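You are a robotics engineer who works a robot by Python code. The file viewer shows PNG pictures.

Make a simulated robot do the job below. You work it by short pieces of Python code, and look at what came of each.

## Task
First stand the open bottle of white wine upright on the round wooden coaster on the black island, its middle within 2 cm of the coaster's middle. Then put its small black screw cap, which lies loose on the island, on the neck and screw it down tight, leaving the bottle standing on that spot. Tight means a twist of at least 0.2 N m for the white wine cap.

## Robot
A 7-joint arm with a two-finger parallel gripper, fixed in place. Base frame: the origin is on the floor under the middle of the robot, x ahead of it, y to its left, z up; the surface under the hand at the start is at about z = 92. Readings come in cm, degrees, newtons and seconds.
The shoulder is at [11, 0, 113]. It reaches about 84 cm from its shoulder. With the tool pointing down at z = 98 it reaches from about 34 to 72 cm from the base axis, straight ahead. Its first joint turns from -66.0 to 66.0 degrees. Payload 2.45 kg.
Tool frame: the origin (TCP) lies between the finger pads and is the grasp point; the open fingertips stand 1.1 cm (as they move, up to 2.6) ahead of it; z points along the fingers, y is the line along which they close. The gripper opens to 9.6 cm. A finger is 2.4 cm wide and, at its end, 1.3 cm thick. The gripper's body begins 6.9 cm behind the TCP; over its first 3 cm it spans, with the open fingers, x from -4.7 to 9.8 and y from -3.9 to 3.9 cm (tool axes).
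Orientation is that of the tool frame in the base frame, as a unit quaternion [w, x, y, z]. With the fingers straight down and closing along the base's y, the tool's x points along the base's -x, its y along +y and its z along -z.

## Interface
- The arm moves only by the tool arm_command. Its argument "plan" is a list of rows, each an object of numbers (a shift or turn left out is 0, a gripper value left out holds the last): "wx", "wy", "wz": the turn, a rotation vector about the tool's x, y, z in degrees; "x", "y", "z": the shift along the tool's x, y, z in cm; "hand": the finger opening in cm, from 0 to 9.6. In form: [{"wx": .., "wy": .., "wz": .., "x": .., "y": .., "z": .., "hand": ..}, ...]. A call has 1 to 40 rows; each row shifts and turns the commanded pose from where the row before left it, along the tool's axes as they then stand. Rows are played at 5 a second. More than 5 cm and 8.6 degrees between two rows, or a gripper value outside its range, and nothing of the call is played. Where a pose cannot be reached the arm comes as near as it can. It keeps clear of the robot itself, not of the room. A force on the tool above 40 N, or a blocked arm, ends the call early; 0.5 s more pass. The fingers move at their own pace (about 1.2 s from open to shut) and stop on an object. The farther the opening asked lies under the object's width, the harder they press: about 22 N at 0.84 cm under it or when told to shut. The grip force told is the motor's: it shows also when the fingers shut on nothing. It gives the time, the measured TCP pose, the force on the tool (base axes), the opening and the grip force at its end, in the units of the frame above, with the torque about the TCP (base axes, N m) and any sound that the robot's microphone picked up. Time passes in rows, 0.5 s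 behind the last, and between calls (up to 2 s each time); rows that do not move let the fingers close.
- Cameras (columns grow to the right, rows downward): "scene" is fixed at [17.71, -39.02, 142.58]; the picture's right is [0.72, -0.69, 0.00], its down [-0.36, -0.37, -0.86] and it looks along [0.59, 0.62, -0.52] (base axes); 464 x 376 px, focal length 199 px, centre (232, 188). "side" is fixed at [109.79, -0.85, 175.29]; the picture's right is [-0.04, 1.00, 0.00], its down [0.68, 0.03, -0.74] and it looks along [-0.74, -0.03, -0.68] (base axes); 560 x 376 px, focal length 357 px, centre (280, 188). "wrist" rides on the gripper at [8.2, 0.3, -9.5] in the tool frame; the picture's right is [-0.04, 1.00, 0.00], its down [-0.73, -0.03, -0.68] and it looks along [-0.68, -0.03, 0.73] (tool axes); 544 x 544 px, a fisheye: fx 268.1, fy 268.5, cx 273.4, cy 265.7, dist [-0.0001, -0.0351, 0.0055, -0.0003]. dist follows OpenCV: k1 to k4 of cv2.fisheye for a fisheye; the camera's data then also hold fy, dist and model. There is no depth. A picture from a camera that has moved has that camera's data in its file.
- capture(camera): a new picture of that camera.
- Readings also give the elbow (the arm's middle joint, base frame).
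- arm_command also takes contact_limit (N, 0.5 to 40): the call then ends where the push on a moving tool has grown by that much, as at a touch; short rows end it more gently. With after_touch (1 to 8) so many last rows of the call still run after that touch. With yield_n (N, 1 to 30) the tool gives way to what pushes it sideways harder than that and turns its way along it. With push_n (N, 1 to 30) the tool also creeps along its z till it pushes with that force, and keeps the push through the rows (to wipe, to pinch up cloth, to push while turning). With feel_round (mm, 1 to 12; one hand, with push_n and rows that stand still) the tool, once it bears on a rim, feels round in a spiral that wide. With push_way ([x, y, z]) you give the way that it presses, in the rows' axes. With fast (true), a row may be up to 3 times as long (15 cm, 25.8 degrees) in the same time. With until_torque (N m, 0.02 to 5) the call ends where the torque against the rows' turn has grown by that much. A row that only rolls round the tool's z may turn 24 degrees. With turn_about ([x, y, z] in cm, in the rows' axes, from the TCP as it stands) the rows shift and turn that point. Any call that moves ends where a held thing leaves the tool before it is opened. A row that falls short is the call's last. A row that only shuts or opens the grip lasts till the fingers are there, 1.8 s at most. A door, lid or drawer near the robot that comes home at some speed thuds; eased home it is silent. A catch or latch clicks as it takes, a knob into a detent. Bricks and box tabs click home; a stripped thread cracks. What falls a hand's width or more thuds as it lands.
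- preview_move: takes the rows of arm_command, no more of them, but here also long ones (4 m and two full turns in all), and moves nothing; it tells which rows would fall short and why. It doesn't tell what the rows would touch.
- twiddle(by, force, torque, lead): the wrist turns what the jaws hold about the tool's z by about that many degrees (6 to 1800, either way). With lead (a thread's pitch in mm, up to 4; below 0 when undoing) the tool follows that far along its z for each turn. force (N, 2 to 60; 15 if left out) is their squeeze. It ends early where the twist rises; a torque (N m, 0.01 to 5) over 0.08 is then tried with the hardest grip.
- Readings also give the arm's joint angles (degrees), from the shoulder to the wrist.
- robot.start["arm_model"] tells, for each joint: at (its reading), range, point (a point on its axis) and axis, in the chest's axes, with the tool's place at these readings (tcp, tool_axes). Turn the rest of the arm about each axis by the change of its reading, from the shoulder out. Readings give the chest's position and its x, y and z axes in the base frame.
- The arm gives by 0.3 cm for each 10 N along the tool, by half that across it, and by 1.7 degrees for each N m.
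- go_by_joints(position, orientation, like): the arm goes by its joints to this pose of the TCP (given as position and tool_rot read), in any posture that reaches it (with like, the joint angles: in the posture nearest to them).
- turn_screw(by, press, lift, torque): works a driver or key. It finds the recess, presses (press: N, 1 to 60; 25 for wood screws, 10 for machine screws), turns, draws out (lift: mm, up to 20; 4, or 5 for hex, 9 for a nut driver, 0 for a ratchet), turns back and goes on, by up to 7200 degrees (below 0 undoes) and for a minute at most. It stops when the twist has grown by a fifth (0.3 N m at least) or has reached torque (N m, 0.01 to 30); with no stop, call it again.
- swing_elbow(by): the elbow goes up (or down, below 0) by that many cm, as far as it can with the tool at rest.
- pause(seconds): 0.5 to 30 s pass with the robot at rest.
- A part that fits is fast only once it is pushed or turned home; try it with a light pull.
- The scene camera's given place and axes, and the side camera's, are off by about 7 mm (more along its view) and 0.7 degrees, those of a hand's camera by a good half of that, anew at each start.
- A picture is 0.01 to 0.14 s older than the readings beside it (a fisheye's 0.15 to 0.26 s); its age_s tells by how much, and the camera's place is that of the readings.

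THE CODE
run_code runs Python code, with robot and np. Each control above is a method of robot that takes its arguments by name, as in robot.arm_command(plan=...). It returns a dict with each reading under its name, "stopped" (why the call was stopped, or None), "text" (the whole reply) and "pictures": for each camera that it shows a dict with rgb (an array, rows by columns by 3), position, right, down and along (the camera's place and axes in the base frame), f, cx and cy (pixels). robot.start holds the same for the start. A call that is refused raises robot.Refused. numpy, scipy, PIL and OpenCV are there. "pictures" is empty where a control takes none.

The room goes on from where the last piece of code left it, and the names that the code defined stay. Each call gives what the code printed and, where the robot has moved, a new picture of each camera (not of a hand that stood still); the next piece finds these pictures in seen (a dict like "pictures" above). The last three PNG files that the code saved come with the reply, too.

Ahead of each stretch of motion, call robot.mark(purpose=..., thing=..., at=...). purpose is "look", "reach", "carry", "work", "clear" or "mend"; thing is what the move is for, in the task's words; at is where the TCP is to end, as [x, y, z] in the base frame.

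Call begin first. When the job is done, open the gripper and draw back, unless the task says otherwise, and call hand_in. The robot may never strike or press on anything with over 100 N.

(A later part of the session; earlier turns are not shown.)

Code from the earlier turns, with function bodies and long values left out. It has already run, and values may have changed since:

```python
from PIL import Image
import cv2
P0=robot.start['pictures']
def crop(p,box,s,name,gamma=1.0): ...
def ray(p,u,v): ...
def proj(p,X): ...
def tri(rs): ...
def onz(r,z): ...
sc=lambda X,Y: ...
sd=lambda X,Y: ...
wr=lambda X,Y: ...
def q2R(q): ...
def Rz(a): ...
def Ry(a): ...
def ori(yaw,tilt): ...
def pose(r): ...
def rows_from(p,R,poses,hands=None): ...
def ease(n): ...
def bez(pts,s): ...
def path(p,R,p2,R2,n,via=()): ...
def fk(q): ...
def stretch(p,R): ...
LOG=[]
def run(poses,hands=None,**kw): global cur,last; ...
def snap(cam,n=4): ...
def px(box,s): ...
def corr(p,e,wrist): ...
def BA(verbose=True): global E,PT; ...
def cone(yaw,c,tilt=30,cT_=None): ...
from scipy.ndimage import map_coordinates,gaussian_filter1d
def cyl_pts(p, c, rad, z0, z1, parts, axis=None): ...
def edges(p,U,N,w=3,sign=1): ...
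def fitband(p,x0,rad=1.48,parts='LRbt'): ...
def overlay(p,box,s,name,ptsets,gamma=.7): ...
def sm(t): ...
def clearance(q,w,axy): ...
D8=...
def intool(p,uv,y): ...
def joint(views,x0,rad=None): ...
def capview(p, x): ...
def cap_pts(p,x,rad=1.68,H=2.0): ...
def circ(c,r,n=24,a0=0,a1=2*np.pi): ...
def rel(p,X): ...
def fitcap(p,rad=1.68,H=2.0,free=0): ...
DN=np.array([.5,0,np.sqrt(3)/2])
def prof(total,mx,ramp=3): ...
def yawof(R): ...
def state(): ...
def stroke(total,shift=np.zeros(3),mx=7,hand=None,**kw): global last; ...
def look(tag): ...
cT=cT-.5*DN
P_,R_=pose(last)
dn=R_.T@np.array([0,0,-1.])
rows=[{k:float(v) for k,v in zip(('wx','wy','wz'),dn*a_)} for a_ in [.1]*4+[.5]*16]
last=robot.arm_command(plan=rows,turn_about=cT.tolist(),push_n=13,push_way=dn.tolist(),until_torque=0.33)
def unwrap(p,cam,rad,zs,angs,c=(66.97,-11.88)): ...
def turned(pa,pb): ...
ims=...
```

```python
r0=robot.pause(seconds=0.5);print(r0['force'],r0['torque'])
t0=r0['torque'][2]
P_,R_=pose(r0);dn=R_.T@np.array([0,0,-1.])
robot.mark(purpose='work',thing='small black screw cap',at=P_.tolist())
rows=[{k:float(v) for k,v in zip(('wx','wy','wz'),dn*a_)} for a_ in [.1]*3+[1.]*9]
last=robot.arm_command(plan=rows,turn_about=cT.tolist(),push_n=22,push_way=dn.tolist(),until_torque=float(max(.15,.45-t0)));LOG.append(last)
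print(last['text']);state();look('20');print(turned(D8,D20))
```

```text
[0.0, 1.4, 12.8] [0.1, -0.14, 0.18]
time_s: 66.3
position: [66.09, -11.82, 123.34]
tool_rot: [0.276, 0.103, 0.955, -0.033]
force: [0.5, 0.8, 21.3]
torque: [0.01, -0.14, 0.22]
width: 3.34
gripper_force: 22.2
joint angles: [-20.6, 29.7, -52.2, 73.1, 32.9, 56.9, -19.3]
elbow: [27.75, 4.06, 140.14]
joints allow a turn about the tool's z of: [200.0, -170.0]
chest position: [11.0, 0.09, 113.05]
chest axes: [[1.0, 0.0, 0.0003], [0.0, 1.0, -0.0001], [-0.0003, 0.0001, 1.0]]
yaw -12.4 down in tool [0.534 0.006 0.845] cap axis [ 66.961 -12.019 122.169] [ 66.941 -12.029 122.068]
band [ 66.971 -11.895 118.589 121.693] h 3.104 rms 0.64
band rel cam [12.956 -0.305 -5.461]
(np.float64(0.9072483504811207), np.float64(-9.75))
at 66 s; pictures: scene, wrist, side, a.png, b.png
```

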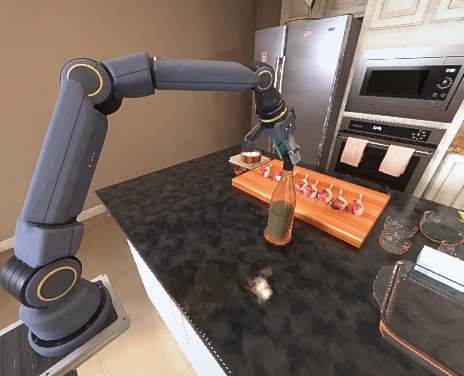

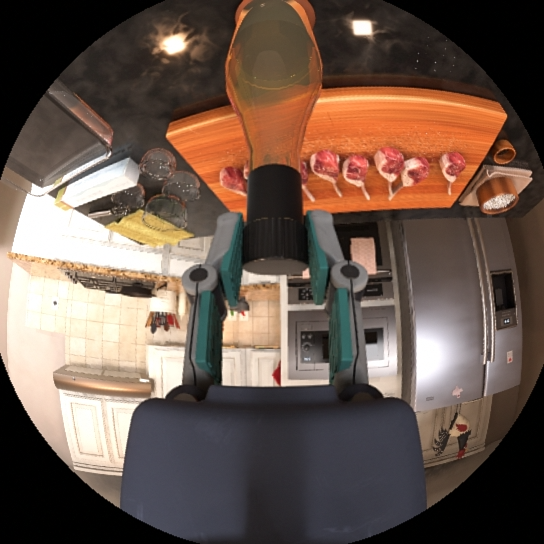

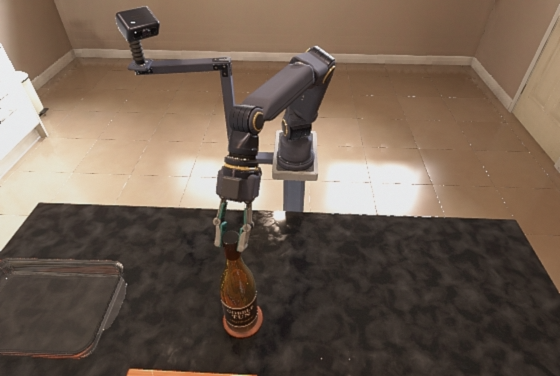

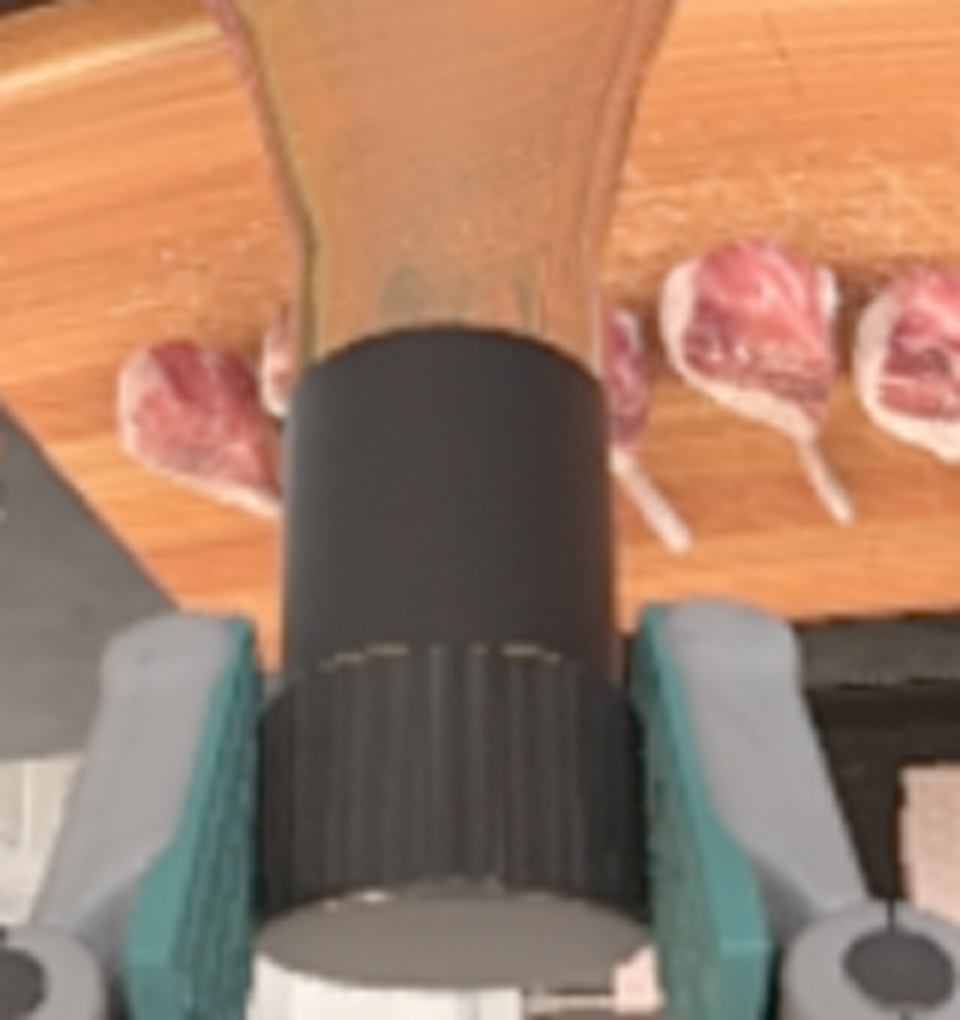

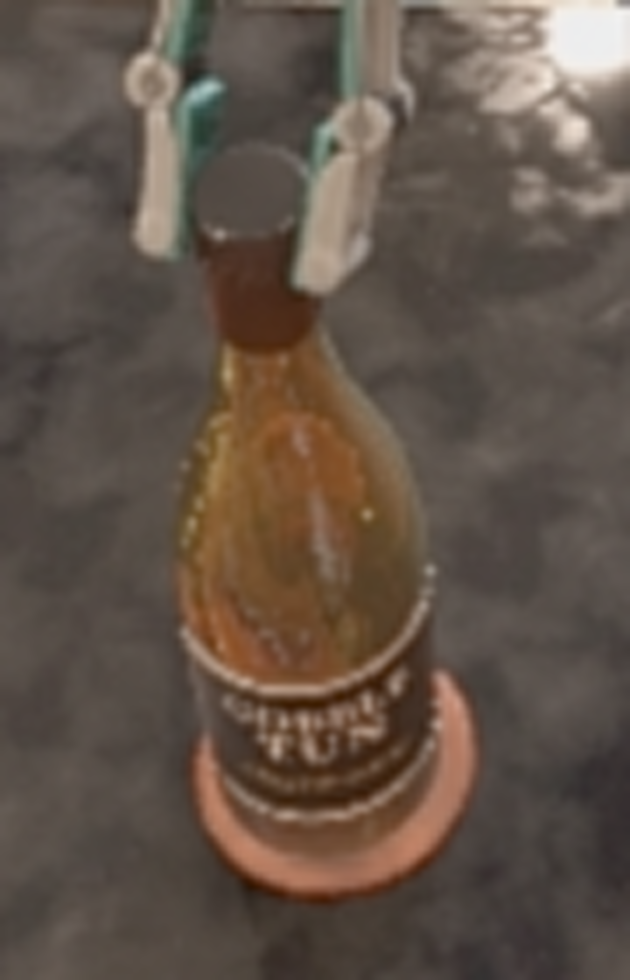

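```python
P_,R_=pose(last);dn=R_.T@np.array([0,0,-1.]);cT=cT-.6*dn
robot.mark(purpose='work',thing='small black screw cap',at=P_.tolist())
sh=R_.T@np.array([.03,.07,0])/3
rows=[{k:float(v) for k,v in zip(('wx','wy','wz','x','y','z'),np.r_[dn*a_,sh*(i<3)])} for i,a_ in enumerate([.1]*3+[1.]*7)]
last=robot.arm_command(plan=rows,turn_about=cT.tolist(),push_n=18,push_way=dn.tolist());LOG.append(last)
print(last['text']);state();look('21');print(turned(D8,D21))
```

```text
time_s: 68.8
position: [66.13, -11.66, 123.21]
tool_rot: [0.272, 0.163, 0.947, -0.051]
force: [-0.3, 0.0, 17.9]
torque: [-0.01, -0.2, 0.29]
width: 3.29
gripper_force: 22.3
joint angles: [-23.9, 31.3, -55.6, 72.5, 30.4, 56.9, -10.2]
elbow: [28.66, 5.06, 139.6]
joints allow a turn about the tool's z of: [200.0, -180.0]
chest position: [11.0, 0.08, 113.05]
chest axes: [[1.0, 0.0, 0.0003], [0.0, 1.0, 0.0], [-0.0003, 0.0, 1.0]]
yaw -19.7 down in tool [0.532 0.008 0.847] cap axis [ 66.967 -11.968 122.637] [ 66.969 -11.989 122.612]
band [ 67.184 -11.944 118.431 121.548] h 3.116 rms 0.54
band rel cam [13.007 -0.313 -5.397]
(np.float64(0.9061873558491907), np.float64(-11.75))
at 69 s; pictures: scene, wrist, side, a.png, b.png
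```

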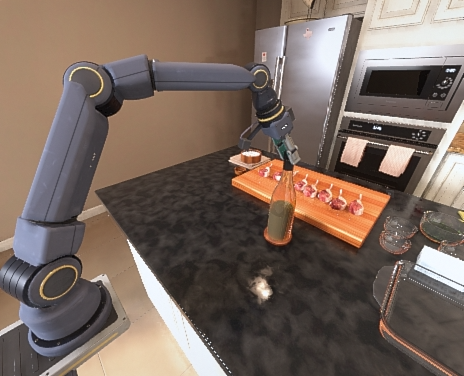

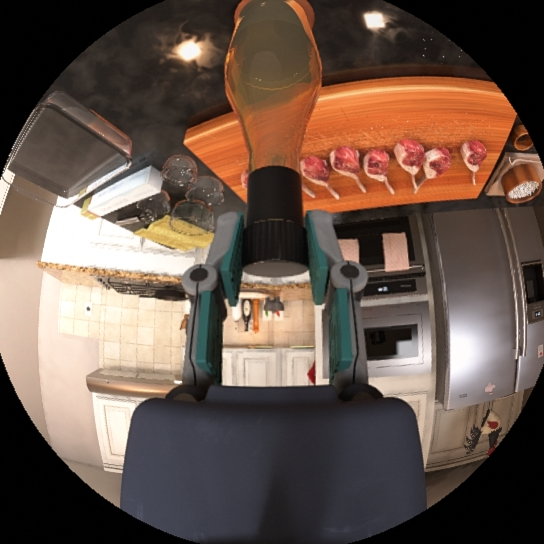

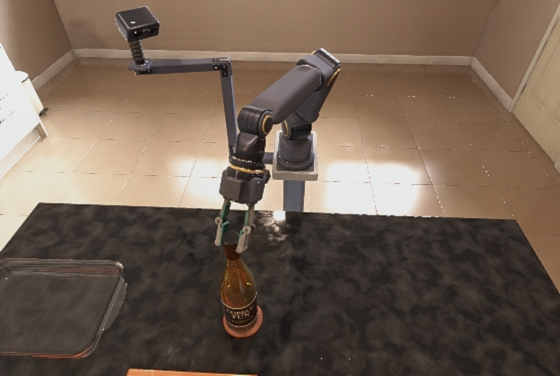

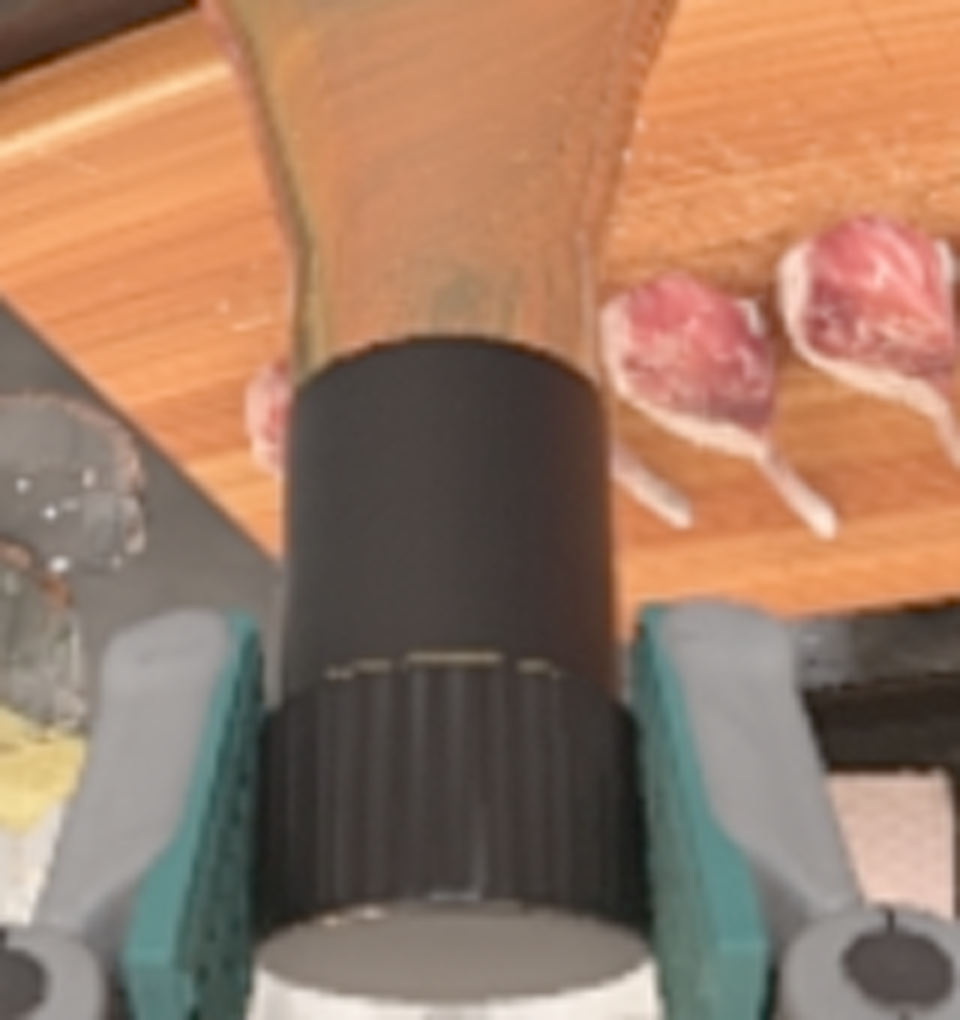

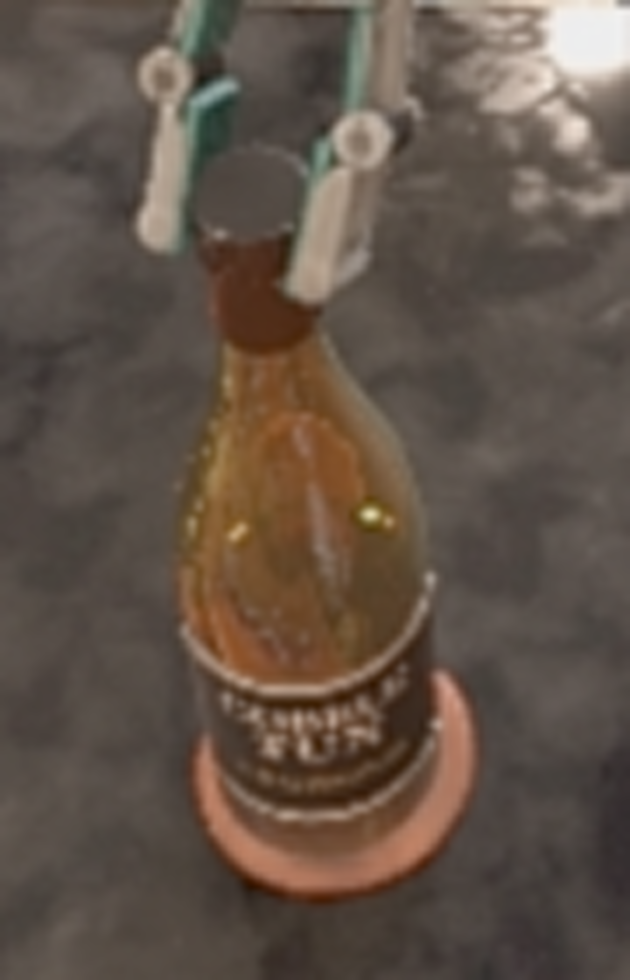

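```python
cur=pose(last);P_,R_=cur
back=Rz(yawof(R_))@np.array([-1.,0,0])
p1=P_+[0,0,.55];end=p1+back*13+[0,0,9]
robot.mark(purpose='clear',thing='small black screw cap',at=end.tolist())
ps=[(P_+[0,0,.25],R_),(p1,R_),(p1,R_)]+path(p1,R_,end,R_,9)
r=run(ps,hands=[None,None,6.0]+[None]*2+[9.0]*7)
WF=snap('wrist');SF=snap('scene');DF=snap('side')
crop(WF,(220,30,330,240),5,'a.png',.6);crop(DF,(195,210,285,350),7,'b.png',.7);crop(SF,(245,135,320,255),8,'c.png',.8)
```

```text
time_s: 72.2
position: [54.04, -7.03, 132.03]
tool_rot: [0.261, 0.168, 0.949, -0.054]
force: [1.7, -1.2, 0.4]
torque: [0.02, 0.04, 0.02]
width: 9.03
gripper_force: 0.2
joint angles: [-60.9, 3.5, -69.8, 83.6, -4.1, 65.1, 12.7]
elbow: [14.4, 1.01, 145.24]
joints allow a turn about the tool's z of: [160.0, -180.0]
chest position: [11.03, 0.08, 113.05]
chest axes: [[1.0, 0.0, 0.0], [0.0, 1.0, 0.0], [0.0, 0.0, 1.0]]
err [ 0.152  0.256 -0.73 ] [ 0.047  1.283 -0.663]
at 72 s; pictures: scene, wrist, side, a.png, b.png, c.png
```

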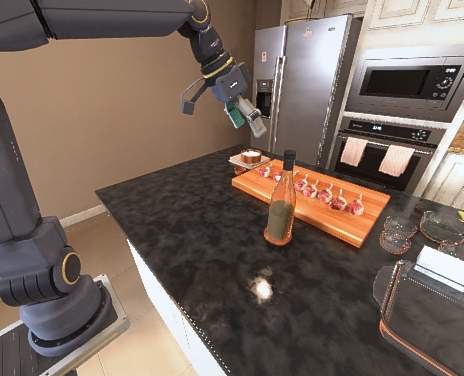

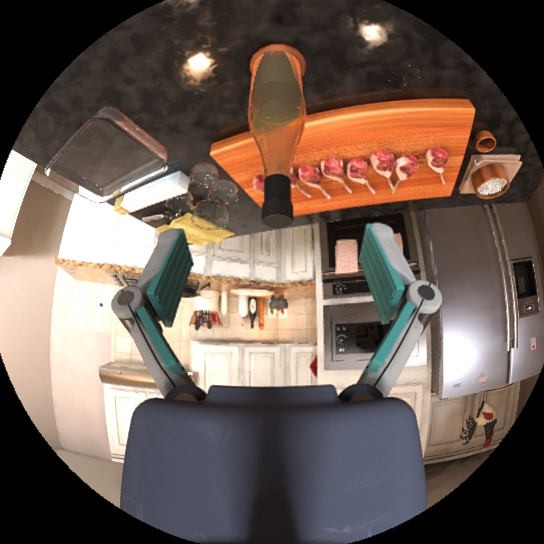

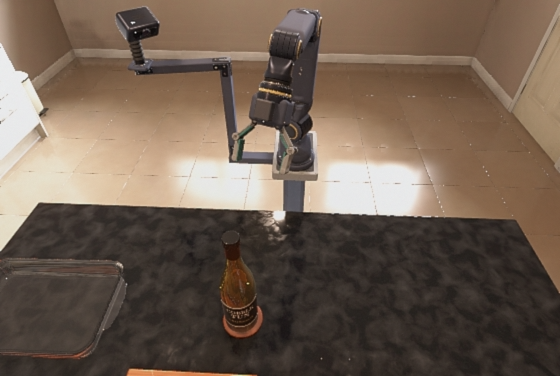

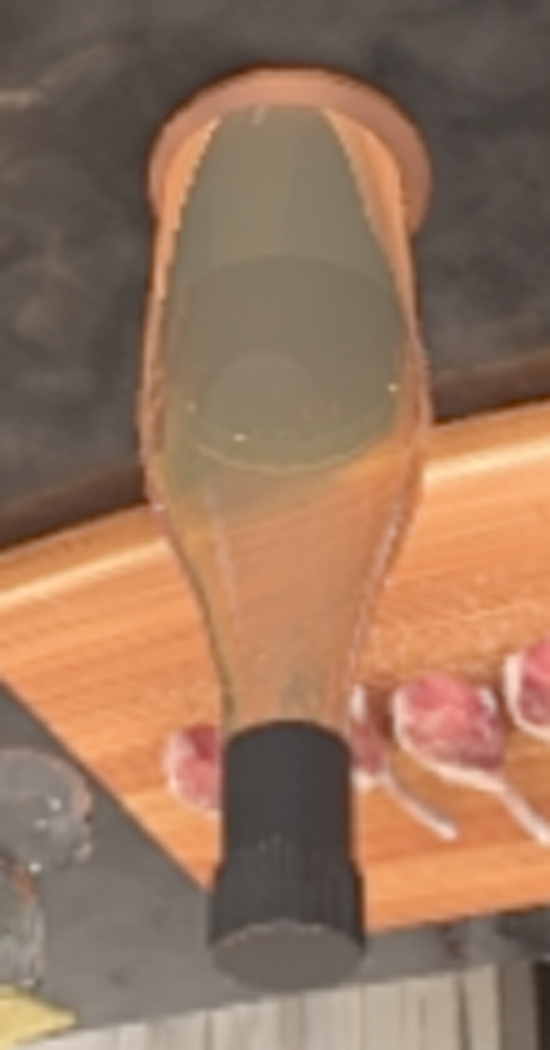

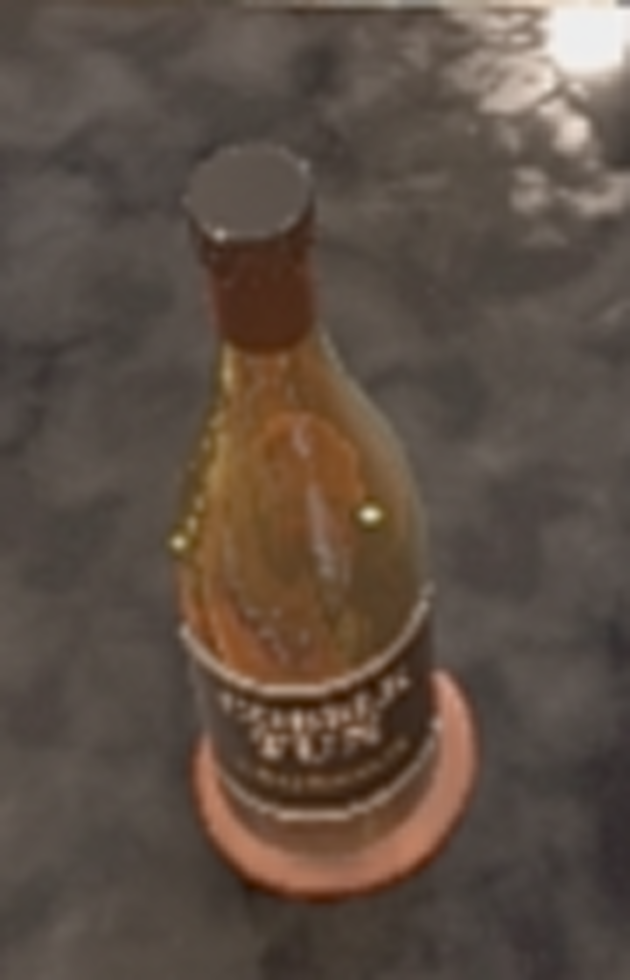

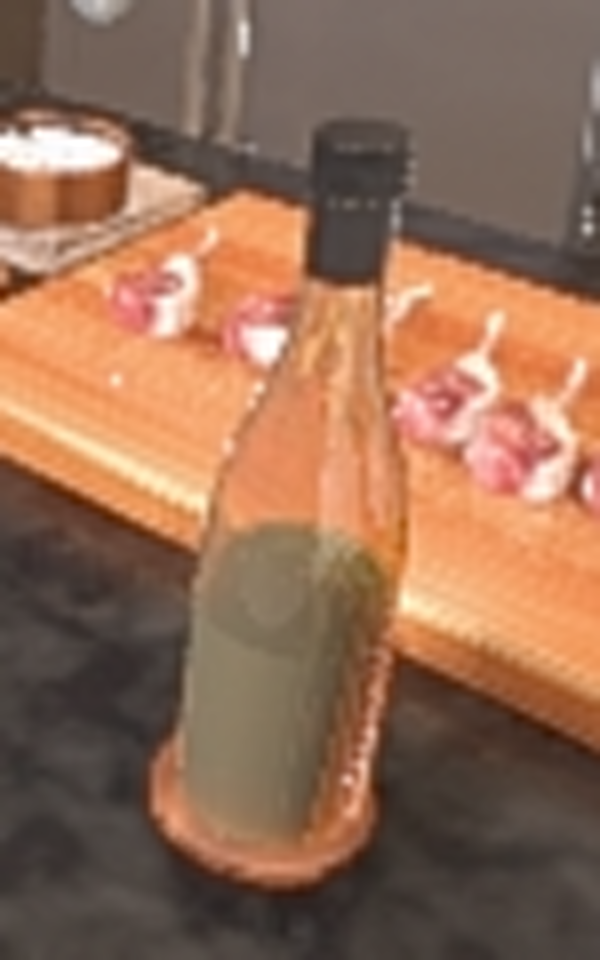

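Request:
hand_in()

```text
Handed in.
```

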